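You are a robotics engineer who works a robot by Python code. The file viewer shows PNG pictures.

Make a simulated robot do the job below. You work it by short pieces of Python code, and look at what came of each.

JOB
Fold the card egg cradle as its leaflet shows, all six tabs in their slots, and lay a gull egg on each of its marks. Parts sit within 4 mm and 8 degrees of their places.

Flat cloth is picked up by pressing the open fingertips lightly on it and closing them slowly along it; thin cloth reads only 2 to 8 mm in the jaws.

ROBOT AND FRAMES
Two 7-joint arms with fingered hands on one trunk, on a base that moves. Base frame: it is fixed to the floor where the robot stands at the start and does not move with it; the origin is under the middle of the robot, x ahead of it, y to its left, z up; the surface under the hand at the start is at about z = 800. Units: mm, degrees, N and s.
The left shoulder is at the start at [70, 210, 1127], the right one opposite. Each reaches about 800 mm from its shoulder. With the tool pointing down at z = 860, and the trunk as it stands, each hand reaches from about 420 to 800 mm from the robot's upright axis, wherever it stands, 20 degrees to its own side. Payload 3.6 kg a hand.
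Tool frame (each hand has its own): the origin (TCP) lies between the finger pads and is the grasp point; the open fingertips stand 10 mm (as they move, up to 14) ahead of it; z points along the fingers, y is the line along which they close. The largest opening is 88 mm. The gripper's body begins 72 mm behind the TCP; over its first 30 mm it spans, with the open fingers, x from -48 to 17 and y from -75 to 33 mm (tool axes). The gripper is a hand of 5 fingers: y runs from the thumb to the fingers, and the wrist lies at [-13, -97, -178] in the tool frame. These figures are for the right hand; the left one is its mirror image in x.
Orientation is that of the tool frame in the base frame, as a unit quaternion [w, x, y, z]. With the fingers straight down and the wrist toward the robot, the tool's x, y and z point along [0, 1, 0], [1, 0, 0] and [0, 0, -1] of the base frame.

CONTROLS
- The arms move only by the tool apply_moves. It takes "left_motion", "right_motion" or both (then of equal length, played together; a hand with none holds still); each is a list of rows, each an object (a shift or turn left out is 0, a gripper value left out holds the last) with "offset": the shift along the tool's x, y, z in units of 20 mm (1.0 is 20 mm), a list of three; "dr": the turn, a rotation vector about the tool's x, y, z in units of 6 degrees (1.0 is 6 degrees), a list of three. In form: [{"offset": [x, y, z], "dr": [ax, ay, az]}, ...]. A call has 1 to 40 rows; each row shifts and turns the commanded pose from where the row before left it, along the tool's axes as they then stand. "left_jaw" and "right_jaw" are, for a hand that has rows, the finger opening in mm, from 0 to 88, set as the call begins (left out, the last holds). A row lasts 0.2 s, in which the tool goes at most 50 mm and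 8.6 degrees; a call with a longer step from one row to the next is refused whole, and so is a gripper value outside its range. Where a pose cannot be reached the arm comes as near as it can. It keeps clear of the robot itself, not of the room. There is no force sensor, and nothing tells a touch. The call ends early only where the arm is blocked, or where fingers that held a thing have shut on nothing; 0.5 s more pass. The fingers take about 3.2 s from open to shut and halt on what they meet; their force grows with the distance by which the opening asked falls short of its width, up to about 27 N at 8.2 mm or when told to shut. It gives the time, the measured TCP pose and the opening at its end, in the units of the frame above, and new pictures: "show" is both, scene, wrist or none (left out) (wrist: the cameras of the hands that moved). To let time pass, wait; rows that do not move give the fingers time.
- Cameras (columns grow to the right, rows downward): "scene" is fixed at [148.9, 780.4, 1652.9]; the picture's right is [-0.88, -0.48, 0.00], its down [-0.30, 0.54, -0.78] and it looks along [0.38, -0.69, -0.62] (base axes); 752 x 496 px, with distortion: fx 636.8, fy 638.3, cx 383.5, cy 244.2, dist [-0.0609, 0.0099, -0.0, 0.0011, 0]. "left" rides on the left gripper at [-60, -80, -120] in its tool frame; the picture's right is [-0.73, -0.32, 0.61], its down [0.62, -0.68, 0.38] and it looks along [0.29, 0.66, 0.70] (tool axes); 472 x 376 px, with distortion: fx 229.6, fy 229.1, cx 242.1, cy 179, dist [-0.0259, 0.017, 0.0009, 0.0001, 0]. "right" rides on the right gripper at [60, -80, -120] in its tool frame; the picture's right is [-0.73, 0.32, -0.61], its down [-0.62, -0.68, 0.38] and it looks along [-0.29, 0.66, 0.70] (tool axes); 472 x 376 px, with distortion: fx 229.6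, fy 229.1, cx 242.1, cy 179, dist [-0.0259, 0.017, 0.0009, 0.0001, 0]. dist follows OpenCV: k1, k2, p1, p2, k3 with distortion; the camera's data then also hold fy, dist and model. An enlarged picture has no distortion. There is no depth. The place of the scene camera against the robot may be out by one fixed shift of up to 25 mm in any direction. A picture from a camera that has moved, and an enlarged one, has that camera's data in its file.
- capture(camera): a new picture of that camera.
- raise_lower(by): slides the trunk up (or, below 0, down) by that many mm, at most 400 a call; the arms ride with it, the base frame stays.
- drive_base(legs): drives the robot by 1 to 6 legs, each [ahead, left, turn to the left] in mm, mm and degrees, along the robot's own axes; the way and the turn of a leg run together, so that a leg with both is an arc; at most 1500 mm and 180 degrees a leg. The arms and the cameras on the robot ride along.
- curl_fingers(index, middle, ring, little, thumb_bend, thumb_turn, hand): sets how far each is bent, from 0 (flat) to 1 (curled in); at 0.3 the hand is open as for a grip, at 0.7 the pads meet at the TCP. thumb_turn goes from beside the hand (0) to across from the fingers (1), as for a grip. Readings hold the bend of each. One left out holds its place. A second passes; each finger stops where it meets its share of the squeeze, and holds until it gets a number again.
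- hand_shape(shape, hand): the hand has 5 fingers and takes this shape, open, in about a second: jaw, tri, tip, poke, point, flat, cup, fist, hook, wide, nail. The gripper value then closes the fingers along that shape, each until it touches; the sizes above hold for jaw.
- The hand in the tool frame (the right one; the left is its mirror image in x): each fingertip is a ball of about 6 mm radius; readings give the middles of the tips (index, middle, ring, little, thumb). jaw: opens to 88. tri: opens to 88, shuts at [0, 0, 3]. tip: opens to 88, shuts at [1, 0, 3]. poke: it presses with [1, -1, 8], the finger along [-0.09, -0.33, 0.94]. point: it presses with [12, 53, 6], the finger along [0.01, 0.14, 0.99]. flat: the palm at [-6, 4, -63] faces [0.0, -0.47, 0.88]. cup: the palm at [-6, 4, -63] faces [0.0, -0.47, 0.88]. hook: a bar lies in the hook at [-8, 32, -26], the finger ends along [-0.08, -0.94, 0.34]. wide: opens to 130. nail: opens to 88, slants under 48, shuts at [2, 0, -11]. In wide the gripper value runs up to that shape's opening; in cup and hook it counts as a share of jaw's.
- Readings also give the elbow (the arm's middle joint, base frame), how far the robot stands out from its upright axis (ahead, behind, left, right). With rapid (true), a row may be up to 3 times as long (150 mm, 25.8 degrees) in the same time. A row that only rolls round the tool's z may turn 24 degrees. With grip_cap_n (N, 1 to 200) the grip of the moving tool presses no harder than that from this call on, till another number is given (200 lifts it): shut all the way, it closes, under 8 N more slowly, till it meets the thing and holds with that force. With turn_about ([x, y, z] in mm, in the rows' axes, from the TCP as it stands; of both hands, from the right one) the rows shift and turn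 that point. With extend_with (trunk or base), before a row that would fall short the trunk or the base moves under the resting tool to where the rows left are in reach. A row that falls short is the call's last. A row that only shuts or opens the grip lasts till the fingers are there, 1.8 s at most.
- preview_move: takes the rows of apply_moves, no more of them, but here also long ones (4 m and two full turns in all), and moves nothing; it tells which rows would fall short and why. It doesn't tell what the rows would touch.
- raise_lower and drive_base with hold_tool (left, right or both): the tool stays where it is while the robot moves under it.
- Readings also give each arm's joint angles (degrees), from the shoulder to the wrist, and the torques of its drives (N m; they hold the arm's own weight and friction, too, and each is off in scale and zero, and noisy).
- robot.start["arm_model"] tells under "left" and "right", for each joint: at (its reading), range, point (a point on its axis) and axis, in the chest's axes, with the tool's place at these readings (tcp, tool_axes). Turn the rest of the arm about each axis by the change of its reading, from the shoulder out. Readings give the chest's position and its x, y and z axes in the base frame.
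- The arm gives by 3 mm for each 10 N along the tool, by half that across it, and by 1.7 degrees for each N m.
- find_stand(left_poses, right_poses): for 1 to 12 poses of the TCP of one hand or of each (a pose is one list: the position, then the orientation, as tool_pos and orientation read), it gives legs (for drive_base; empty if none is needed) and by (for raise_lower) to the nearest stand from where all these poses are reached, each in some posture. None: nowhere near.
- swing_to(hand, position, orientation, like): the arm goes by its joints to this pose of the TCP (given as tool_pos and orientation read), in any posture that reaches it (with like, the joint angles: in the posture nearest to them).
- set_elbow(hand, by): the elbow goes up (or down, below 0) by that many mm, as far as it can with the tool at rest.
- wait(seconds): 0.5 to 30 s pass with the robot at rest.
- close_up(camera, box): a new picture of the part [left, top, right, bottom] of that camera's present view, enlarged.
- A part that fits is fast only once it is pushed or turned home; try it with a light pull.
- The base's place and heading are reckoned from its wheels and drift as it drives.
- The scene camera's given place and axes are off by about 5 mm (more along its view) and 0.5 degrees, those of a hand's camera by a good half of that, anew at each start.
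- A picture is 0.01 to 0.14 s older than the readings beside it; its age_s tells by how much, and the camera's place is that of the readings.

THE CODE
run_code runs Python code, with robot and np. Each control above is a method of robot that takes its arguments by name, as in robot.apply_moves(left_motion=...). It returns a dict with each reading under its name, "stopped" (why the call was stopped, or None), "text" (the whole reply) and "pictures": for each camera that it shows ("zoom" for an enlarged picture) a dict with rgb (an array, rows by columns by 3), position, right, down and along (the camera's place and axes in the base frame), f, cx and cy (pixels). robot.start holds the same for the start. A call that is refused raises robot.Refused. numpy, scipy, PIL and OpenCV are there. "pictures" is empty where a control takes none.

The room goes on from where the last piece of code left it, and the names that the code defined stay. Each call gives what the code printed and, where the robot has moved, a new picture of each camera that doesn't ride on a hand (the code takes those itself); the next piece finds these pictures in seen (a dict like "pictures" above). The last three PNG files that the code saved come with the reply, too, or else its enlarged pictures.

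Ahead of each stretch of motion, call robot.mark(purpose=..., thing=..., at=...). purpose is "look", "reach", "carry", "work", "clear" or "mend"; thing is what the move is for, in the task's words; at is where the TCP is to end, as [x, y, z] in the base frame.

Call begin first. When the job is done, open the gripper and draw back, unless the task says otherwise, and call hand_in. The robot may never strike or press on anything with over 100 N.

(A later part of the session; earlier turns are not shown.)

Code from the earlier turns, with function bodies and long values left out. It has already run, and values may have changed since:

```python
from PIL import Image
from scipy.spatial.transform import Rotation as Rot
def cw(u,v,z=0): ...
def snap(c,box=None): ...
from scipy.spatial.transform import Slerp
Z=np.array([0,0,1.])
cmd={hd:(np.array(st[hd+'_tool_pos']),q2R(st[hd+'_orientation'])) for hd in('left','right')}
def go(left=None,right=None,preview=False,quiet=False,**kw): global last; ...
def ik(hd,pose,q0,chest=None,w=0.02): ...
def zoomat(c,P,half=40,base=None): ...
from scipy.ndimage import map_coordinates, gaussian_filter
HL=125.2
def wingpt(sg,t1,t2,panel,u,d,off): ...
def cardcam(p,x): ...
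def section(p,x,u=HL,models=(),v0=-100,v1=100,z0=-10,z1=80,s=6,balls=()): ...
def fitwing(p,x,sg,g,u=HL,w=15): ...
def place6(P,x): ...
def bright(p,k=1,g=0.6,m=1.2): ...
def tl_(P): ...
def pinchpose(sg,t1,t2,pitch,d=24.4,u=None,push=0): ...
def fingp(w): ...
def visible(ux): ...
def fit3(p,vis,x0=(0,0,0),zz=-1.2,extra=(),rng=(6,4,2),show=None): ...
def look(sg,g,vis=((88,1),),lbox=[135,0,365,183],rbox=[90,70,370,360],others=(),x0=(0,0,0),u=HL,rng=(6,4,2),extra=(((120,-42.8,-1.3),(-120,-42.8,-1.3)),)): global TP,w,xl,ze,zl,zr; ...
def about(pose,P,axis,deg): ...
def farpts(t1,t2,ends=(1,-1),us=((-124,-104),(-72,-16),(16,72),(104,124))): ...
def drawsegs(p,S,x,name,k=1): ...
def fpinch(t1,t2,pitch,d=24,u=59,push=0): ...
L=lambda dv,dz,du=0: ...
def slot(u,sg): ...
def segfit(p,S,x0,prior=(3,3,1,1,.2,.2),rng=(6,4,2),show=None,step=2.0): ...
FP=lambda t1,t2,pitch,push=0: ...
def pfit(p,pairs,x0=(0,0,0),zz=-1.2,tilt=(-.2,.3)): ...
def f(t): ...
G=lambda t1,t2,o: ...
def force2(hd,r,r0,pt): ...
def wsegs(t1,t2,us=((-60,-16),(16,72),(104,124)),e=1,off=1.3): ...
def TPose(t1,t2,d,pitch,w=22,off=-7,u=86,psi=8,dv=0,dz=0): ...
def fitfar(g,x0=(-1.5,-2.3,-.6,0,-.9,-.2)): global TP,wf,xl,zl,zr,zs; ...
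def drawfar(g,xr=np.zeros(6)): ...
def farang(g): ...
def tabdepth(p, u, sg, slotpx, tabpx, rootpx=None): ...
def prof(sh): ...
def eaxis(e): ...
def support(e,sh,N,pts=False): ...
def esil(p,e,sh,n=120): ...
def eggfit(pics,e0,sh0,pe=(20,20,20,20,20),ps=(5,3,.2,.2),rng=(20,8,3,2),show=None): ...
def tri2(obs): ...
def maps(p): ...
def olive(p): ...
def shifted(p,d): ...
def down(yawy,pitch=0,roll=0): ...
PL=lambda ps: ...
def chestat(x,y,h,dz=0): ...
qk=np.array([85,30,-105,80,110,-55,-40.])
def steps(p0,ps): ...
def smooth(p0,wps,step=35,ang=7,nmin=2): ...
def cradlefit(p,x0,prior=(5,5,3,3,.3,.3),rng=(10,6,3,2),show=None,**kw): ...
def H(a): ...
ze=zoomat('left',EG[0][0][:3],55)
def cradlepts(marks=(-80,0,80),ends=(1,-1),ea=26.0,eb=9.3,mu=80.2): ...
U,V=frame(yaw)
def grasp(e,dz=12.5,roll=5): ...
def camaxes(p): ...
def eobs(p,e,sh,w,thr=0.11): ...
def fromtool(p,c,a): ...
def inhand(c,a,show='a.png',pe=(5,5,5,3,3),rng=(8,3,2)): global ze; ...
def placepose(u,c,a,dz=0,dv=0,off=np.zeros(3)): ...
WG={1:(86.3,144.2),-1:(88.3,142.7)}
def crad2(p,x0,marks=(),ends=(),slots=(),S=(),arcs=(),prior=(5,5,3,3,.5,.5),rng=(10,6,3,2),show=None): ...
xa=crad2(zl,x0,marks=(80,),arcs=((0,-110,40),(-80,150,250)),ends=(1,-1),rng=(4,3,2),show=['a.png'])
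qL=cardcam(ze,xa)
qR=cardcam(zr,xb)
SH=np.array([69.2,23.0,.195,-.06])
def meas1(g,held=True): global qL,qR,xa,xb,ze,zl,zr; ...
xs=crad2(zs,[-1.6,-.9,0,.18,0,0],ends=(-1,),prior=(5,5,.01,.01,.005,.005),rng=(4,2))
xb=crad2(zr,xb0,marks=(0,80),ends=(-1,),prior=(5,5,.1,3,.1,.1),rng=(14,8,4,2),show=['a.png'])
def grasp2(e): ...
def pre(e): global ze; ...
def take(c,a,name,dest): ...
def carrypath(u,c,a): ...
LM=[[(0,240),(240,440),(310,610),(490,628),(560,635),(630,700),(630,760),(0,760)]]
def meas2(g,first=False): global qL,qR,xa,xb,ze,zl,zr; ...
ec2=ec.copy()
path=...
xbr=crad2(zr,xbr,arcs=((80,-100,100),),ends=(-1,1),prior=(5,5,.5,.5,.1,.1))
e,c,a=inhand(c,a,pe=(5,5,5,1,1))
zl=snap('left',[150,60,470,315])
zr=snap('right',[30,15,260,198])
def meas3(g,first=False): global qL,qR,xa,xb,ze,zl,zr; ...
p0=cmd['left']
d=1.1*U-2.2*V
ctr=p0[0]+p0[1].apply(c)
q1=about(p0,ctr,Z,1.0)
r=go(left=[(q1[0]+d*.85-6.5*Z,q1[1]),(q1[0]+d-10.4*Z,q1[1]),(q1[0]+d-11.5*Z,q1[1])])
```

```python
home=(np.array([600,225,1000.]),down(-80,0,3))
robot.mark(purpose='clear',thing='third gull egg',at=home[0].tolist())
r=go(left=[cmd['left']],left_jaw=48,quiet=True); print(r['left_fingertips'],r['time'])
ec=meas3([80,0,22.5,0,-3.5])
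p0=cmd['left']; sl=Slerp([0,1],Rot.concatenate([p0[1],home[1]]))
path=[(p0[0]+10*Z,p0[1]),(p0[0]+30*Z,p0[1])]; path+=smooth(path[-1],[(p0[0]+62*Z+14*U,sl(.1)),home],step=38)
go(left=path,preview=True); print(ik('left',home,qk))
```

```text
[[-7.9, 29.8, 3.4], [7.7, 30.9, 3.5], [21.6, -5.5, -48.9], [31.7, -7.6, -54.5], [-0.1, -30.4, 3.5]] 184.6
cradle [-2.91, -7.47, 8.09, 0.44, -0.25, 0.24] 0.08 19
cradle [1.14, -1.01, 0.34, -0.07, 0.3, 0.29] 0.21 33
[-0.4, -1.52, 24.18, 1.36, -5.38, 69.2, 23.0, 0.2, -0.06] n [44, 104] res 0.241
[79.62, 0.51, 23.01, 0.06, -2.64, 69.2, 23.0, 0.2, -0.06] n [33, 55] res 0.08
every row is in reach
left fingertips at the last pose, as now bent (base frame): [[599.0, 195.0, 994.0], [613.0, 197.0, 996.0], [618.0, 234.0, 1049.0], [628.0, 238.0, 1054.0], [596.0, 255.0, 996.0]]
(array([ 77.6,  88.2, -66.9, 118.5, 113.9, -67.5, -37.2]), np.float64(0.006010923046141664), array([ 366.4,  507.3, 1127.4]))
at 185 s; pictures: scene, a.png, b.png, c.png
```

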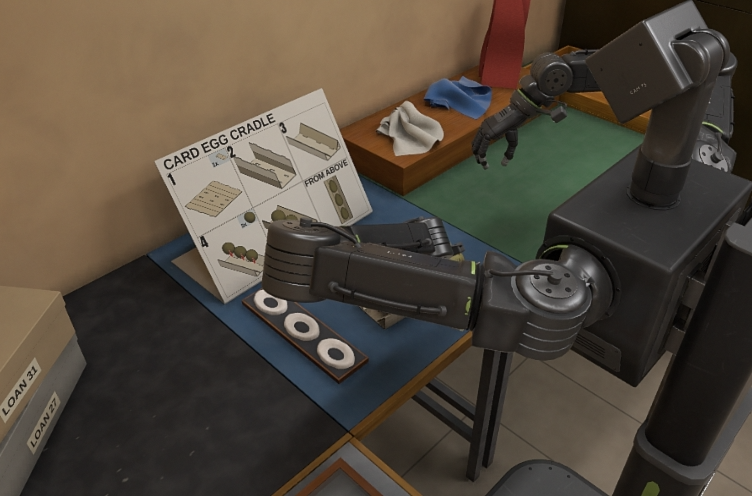

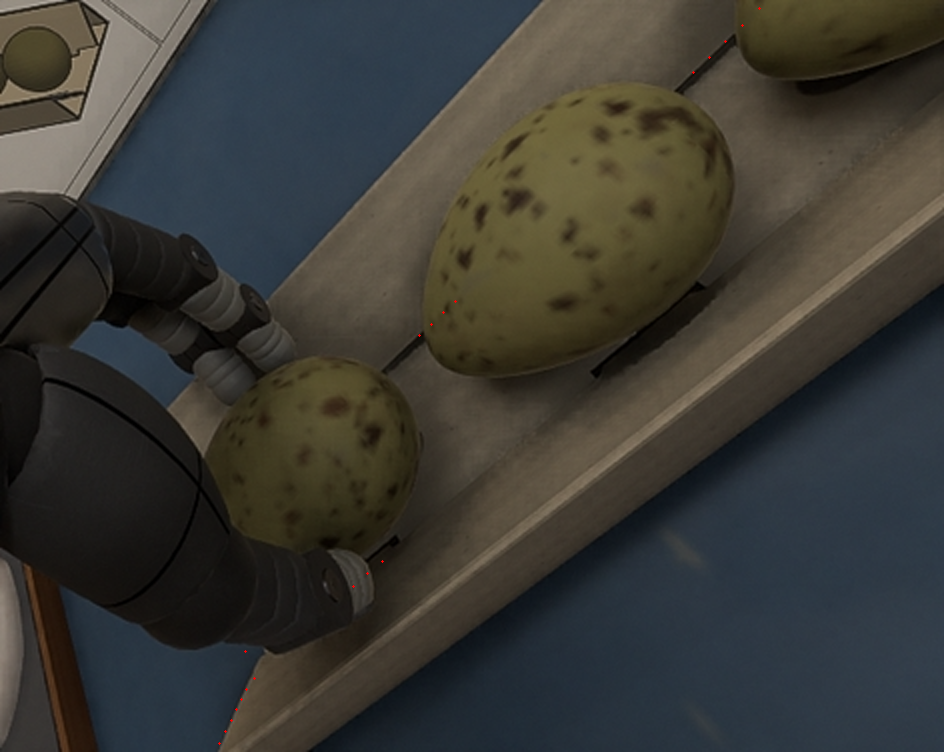

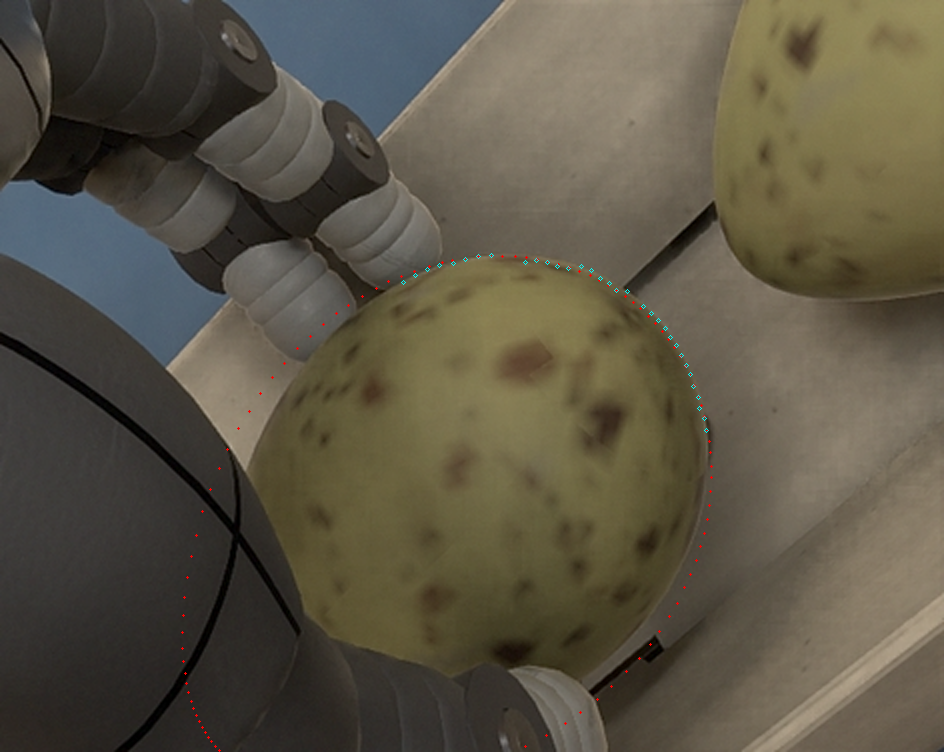

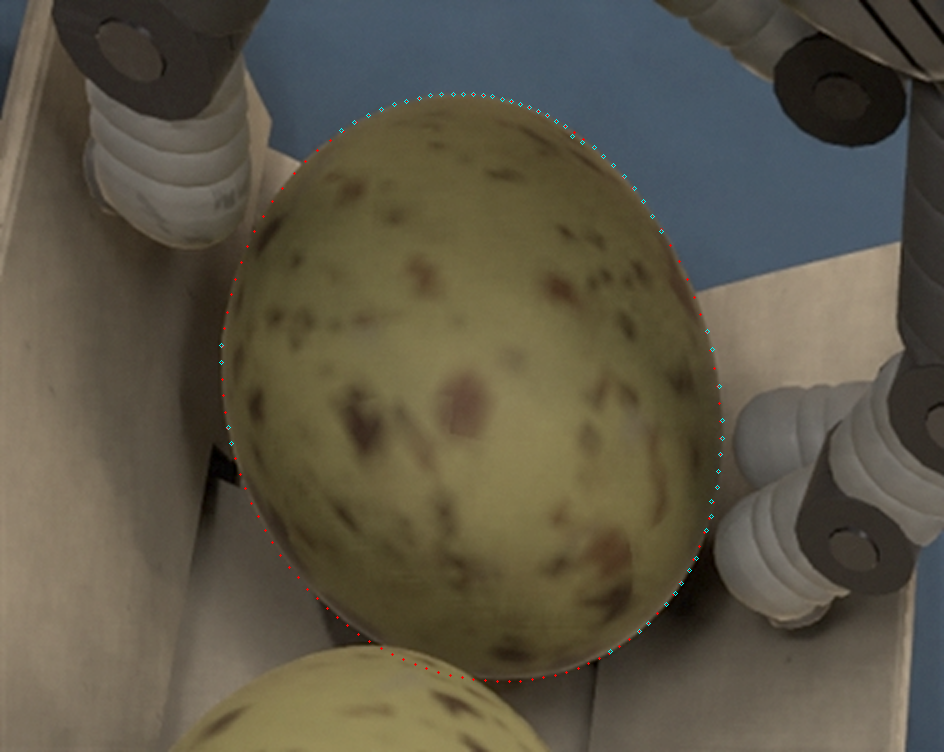

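```python
r=go(left=[(p0[0]+9*Z+.5*V,p0[1]),(p0[0]+30*Z+.5*V,p0[1])],quiet=True)
path=smooth(cmd['left'],[(p0[0]+62*Z+14*U,sl(.1)),home],step=38)
r=go(left=path,right=[cmd['right']]*len(path),left_jaw=88,right_jaw=88)
zl=snap('left',[190,10,380,161]); zr=snap('right',[30,15,260,198]); zs=snap('scene',[345,225,495,335])
Image.fromarray(bright(zl,2,.8,1.2)).save('a.png');Image.fromarray(bright(zr,2,.8,1.2)).save('b.png');Image.fromarray(bright(zs,2,.8,1.2)).save('c.png')
```

```text
t 188.8 stopped None
left tcp(card) [284.9 -58.  195.8] err [ 0.6  1.5 -1. ] rot err [-0.28, 0.08, 0.24] w 82.2
   q [125.2, 88.3, -115.7, 118.8, 115.0, -65.5, -38.3] tau [6.11, -6.92, 5.71, -0.63, 0.3, 0.38, -0.02]
right tcp(card) [-224.9   31.6  187.4] err [ 2.5 -0.8 -2. ] rot err [0.15, 0.05, -0.0] w 81.9
   q [121.5, 72.2, -116.8, 122.4, 104.7, -51.4, -8.8] tau [9.21, -4.78, 6.0, 0.16, 0.07, 0.5, 0.08]
at 191 s; pictures: scene, a.png, b.png, c.png
```

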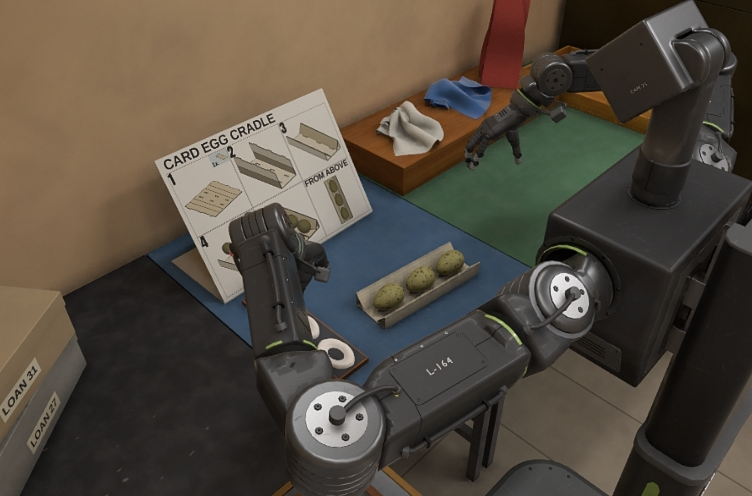

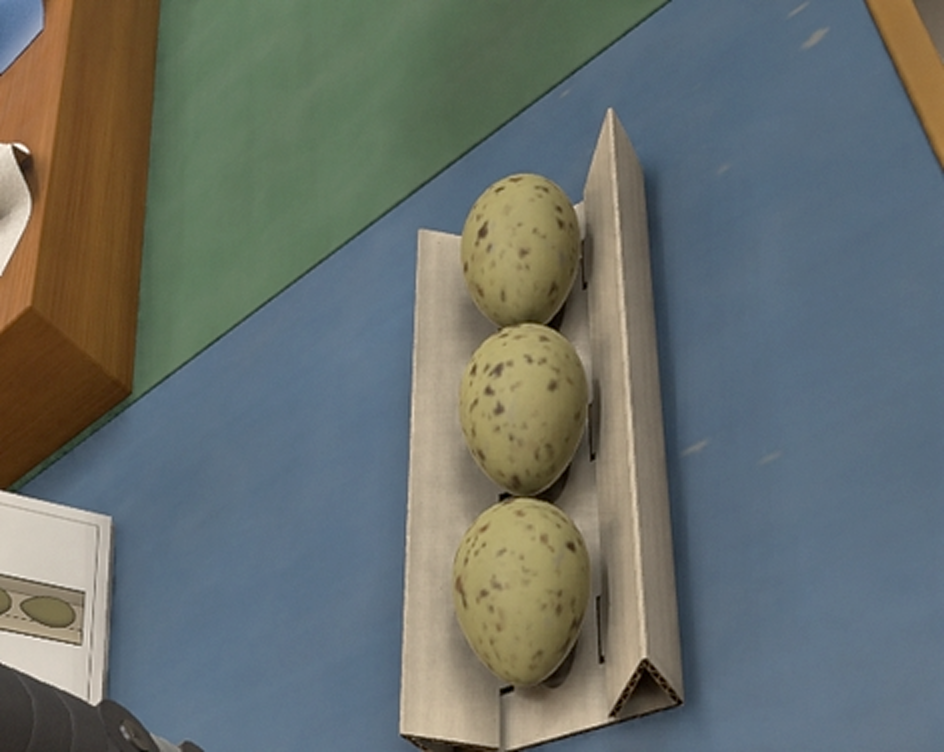

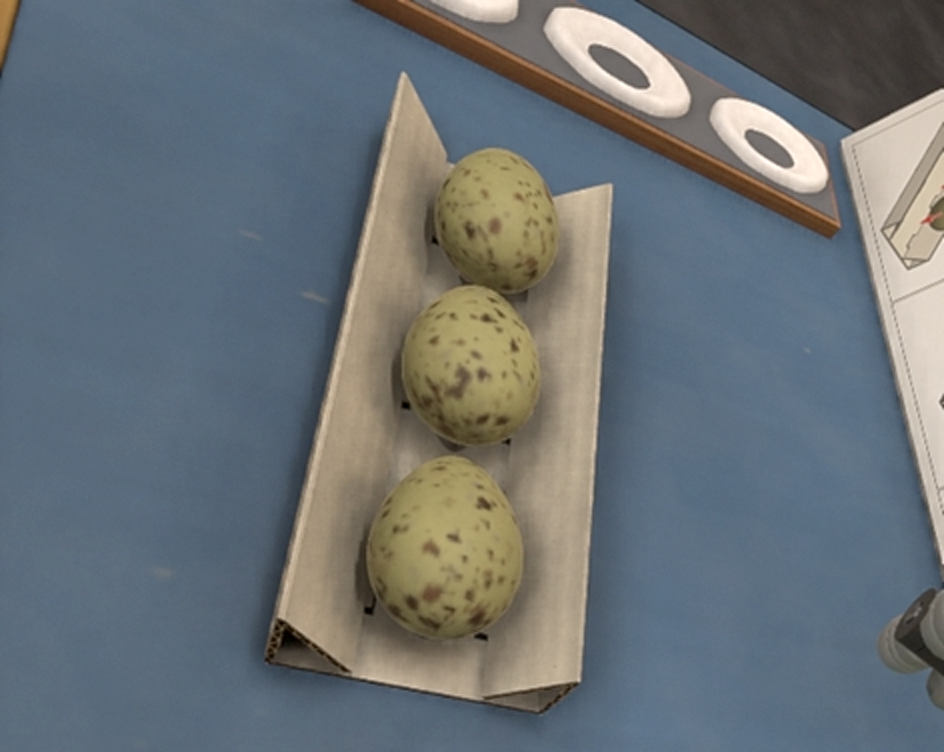

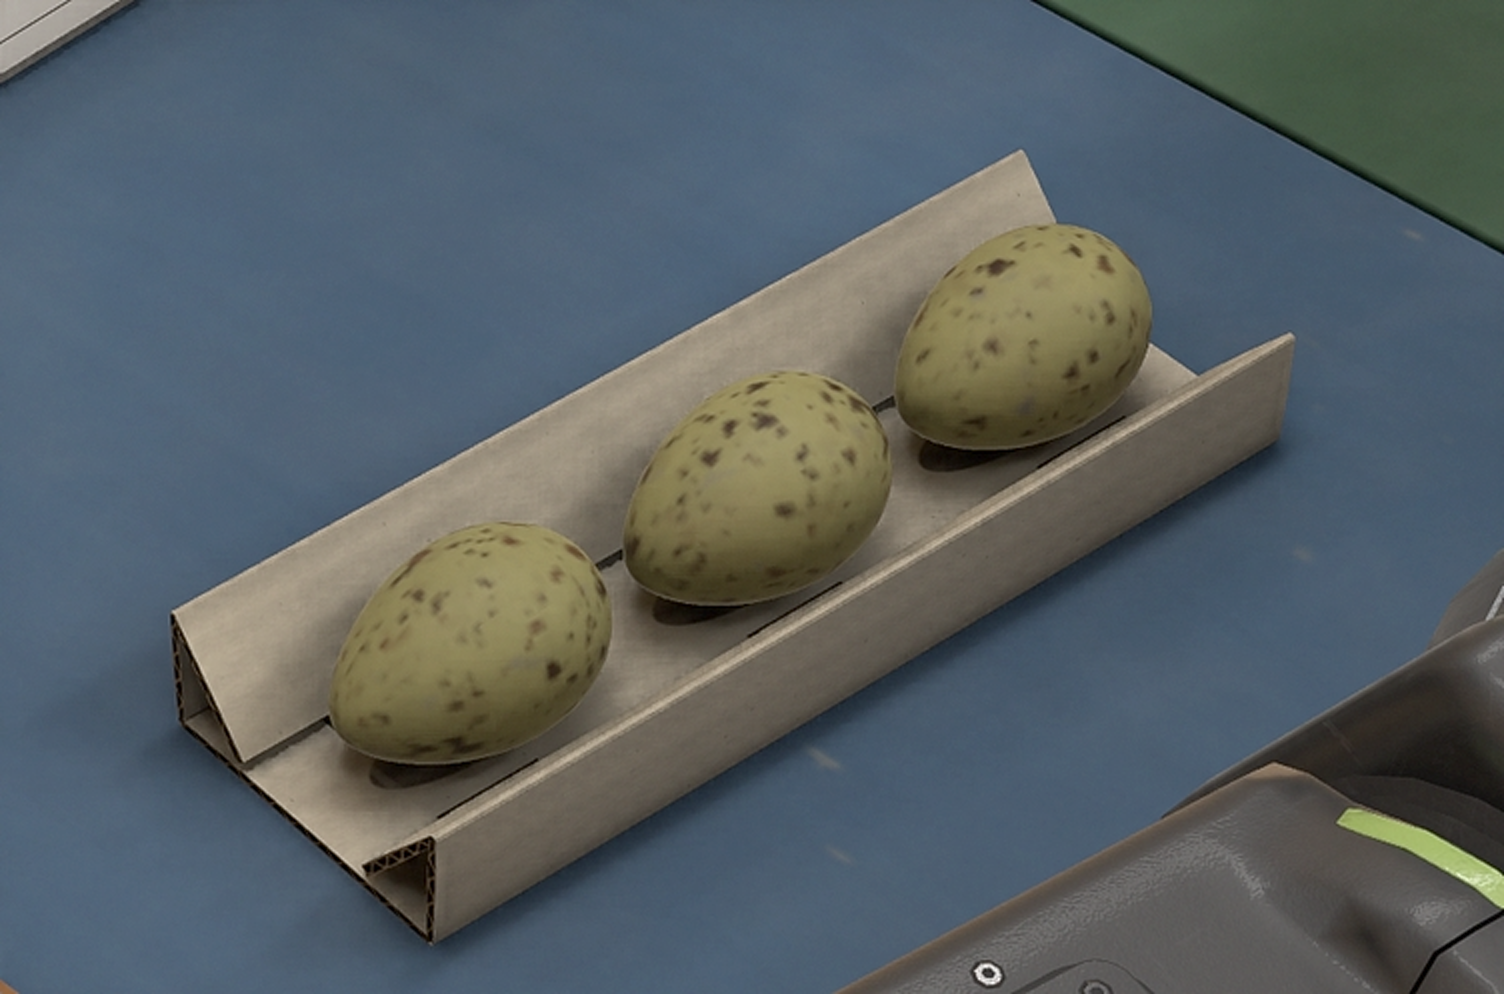

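```python
def final():
    global xs,xb
    zr=snap('right',[30,15,260,198]); zs=snap('scene',[345,225,495,335])
    xs=crad2(zs,[-1.67,-.91,0,.18,0,0],arcs=((80,-40,30),(0,-40,30),(-80,-40,30)),ends=(1,),prior=(5,5,.001,.3,.002,.002),rng=(3,2))
    xb=crad2(zr,xbr,ends=(-1,),S=[(wingpt(sg,*WG[sg],2,HL,4,-1.3),wingpt(sg,*WG[sg],2,HL,22,-1.3)) for sg in (1,-1)],prior=(5,5,.3,.3,.05,.05),rng=(4,2))
    for u in (-80.2,0,80.2): eggfit([cardcam(zoomat('right',cw(u,0,23),34),xb),cardcam(zs,xs)],[u,0,22.5,0,-3.7],SH,pe=(5,5,2,3,3),ps=(0,0,0,0),rng=(8,4,2))
    return zs
za=final(); last=robot.wait(seconds=6); zb=final()
print('change',np.abs(gaussian_filter(za['rgb'].astype(float)/za['rgb'].mean(),(1.5,1.5,0))-gaussian_filter(zb['rgb'].astype(float)/zb['rgb'].mean(),(1.5,1.5,0))).max())
zl=snap('left',[200,20,400,179]); xa=crad2(zl,[-4,-1,-2,0,0,0],ends=(1,),slots=((88,-1),(0,-1)),S=[(wingpt(sg,*WG[sg],2,-HL,4,-1.3),wingpt(sg,*WG[sg],2,-HL,16,-1.3)) for sg in (1,-1)],prior=(5,5,.5,.3,.05,.05),rng=(14,8,4,2),show=['b.png'])
ze=zoomat('left',place6([HL,0,15],xa)[0],42); W=[(sg,*fitwing(ze,xa,sg,WG[sg],w=6)) for sg in (1,-1)]; print(W)
Image.fromarray(section(ze,xa,HL,models=[(sg,*WG[sg]) for sg in (1,-1)],v0=-55,v1=55,z1=45,s=9)).save('a.png')
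Image.fromarray(bright(snap('scene'),2,.7,1.2)).save('c.png')
```

```text
cradle [-1.52, -0.94, 0.0, 0.21, 0.0, 0.0] 0.24 93
cradle [0.04, -0.59, -1.16, 0.05, 0.3, 0.29] 0.16 44
[-81.24, -0.43, 22.26, -0.87, -2.18, 69.2, 23.0, 0.2, -0.06] n [65, 120] res 0.149
[-0.08, -0.76, 22.5, -0.93, -3.14, 69.2, 23.0, 0.2, -0.06] n [85, 111] res 0.159
[80.0, 1.06, 22.52, -0.44, -2.6, 69.2, 23.0, 0.2, -0.06] n [73, 111] res 0.125
cradle [-1.52, -0.94, 0.0, 0.21, 0.0, 0.0] 0.24 93
cradle [-0.02, -0.61, -1.03, 0.04, 0.3, 0.29] 0.15 44
[-81.27, -0.4, 22.21, -0.92, -2.22, 69.2, 23.0, 0.2, -0.06] n [65, 118] res 0.146
[-0.13, -0.77, 22.47, -1.04, -3.13, 69.2, 23.0, 0.2, -0.06] n [83, 114] res 0.155
[79.97, 1.06, 22.49, -0.41, -2.69, 69.2, 23.0, 0.2, -0.06] n [77, 114] res 0.118
change 0.029204714405023147
cradle [-4.32, -3.72, -2.08, 0.05, 0.01, -0.0] 0.16 57
[(1, 86.05, 145.45), (-1, 87.55, 143.7)]
at 211 s; pictures: scene, b.png, a.png, c.png
```

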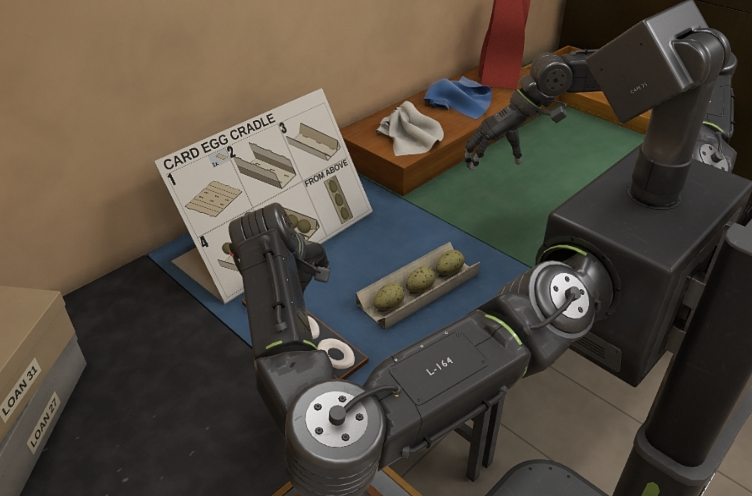

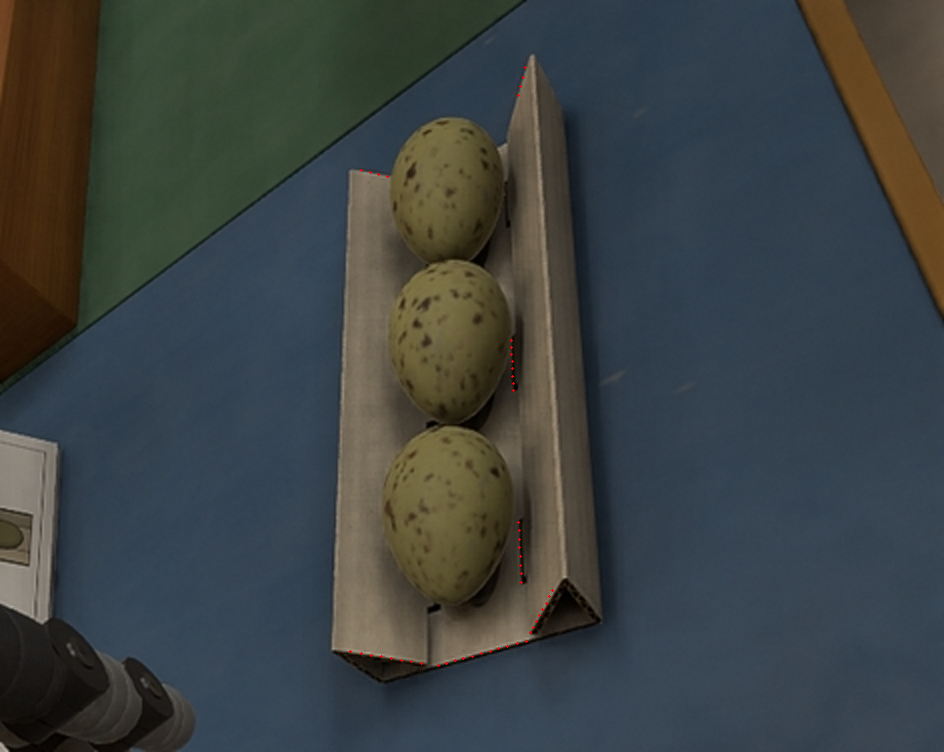

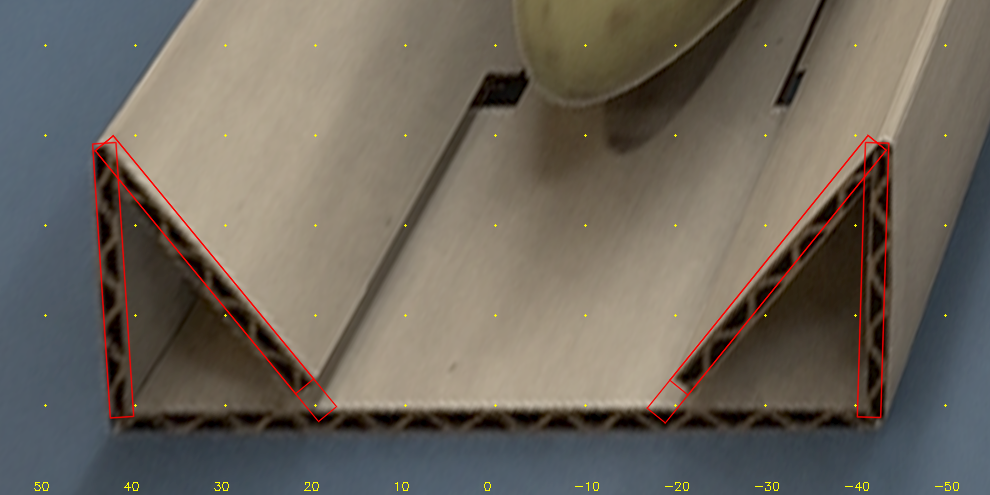

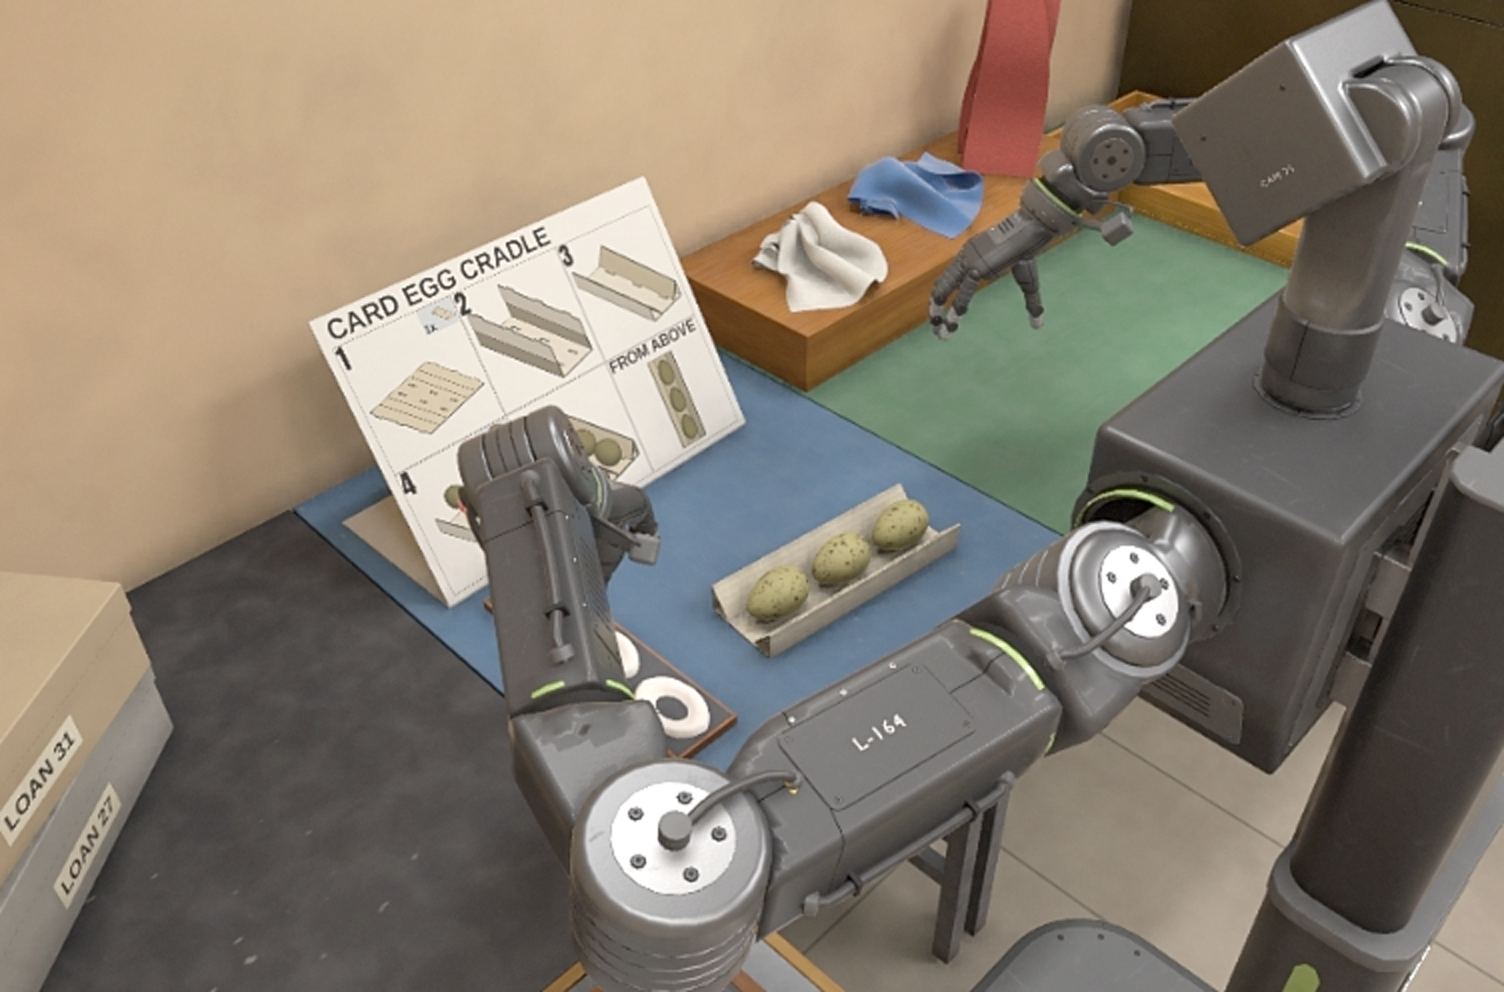

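Request:
hand_in()

```text
Handed in.
```

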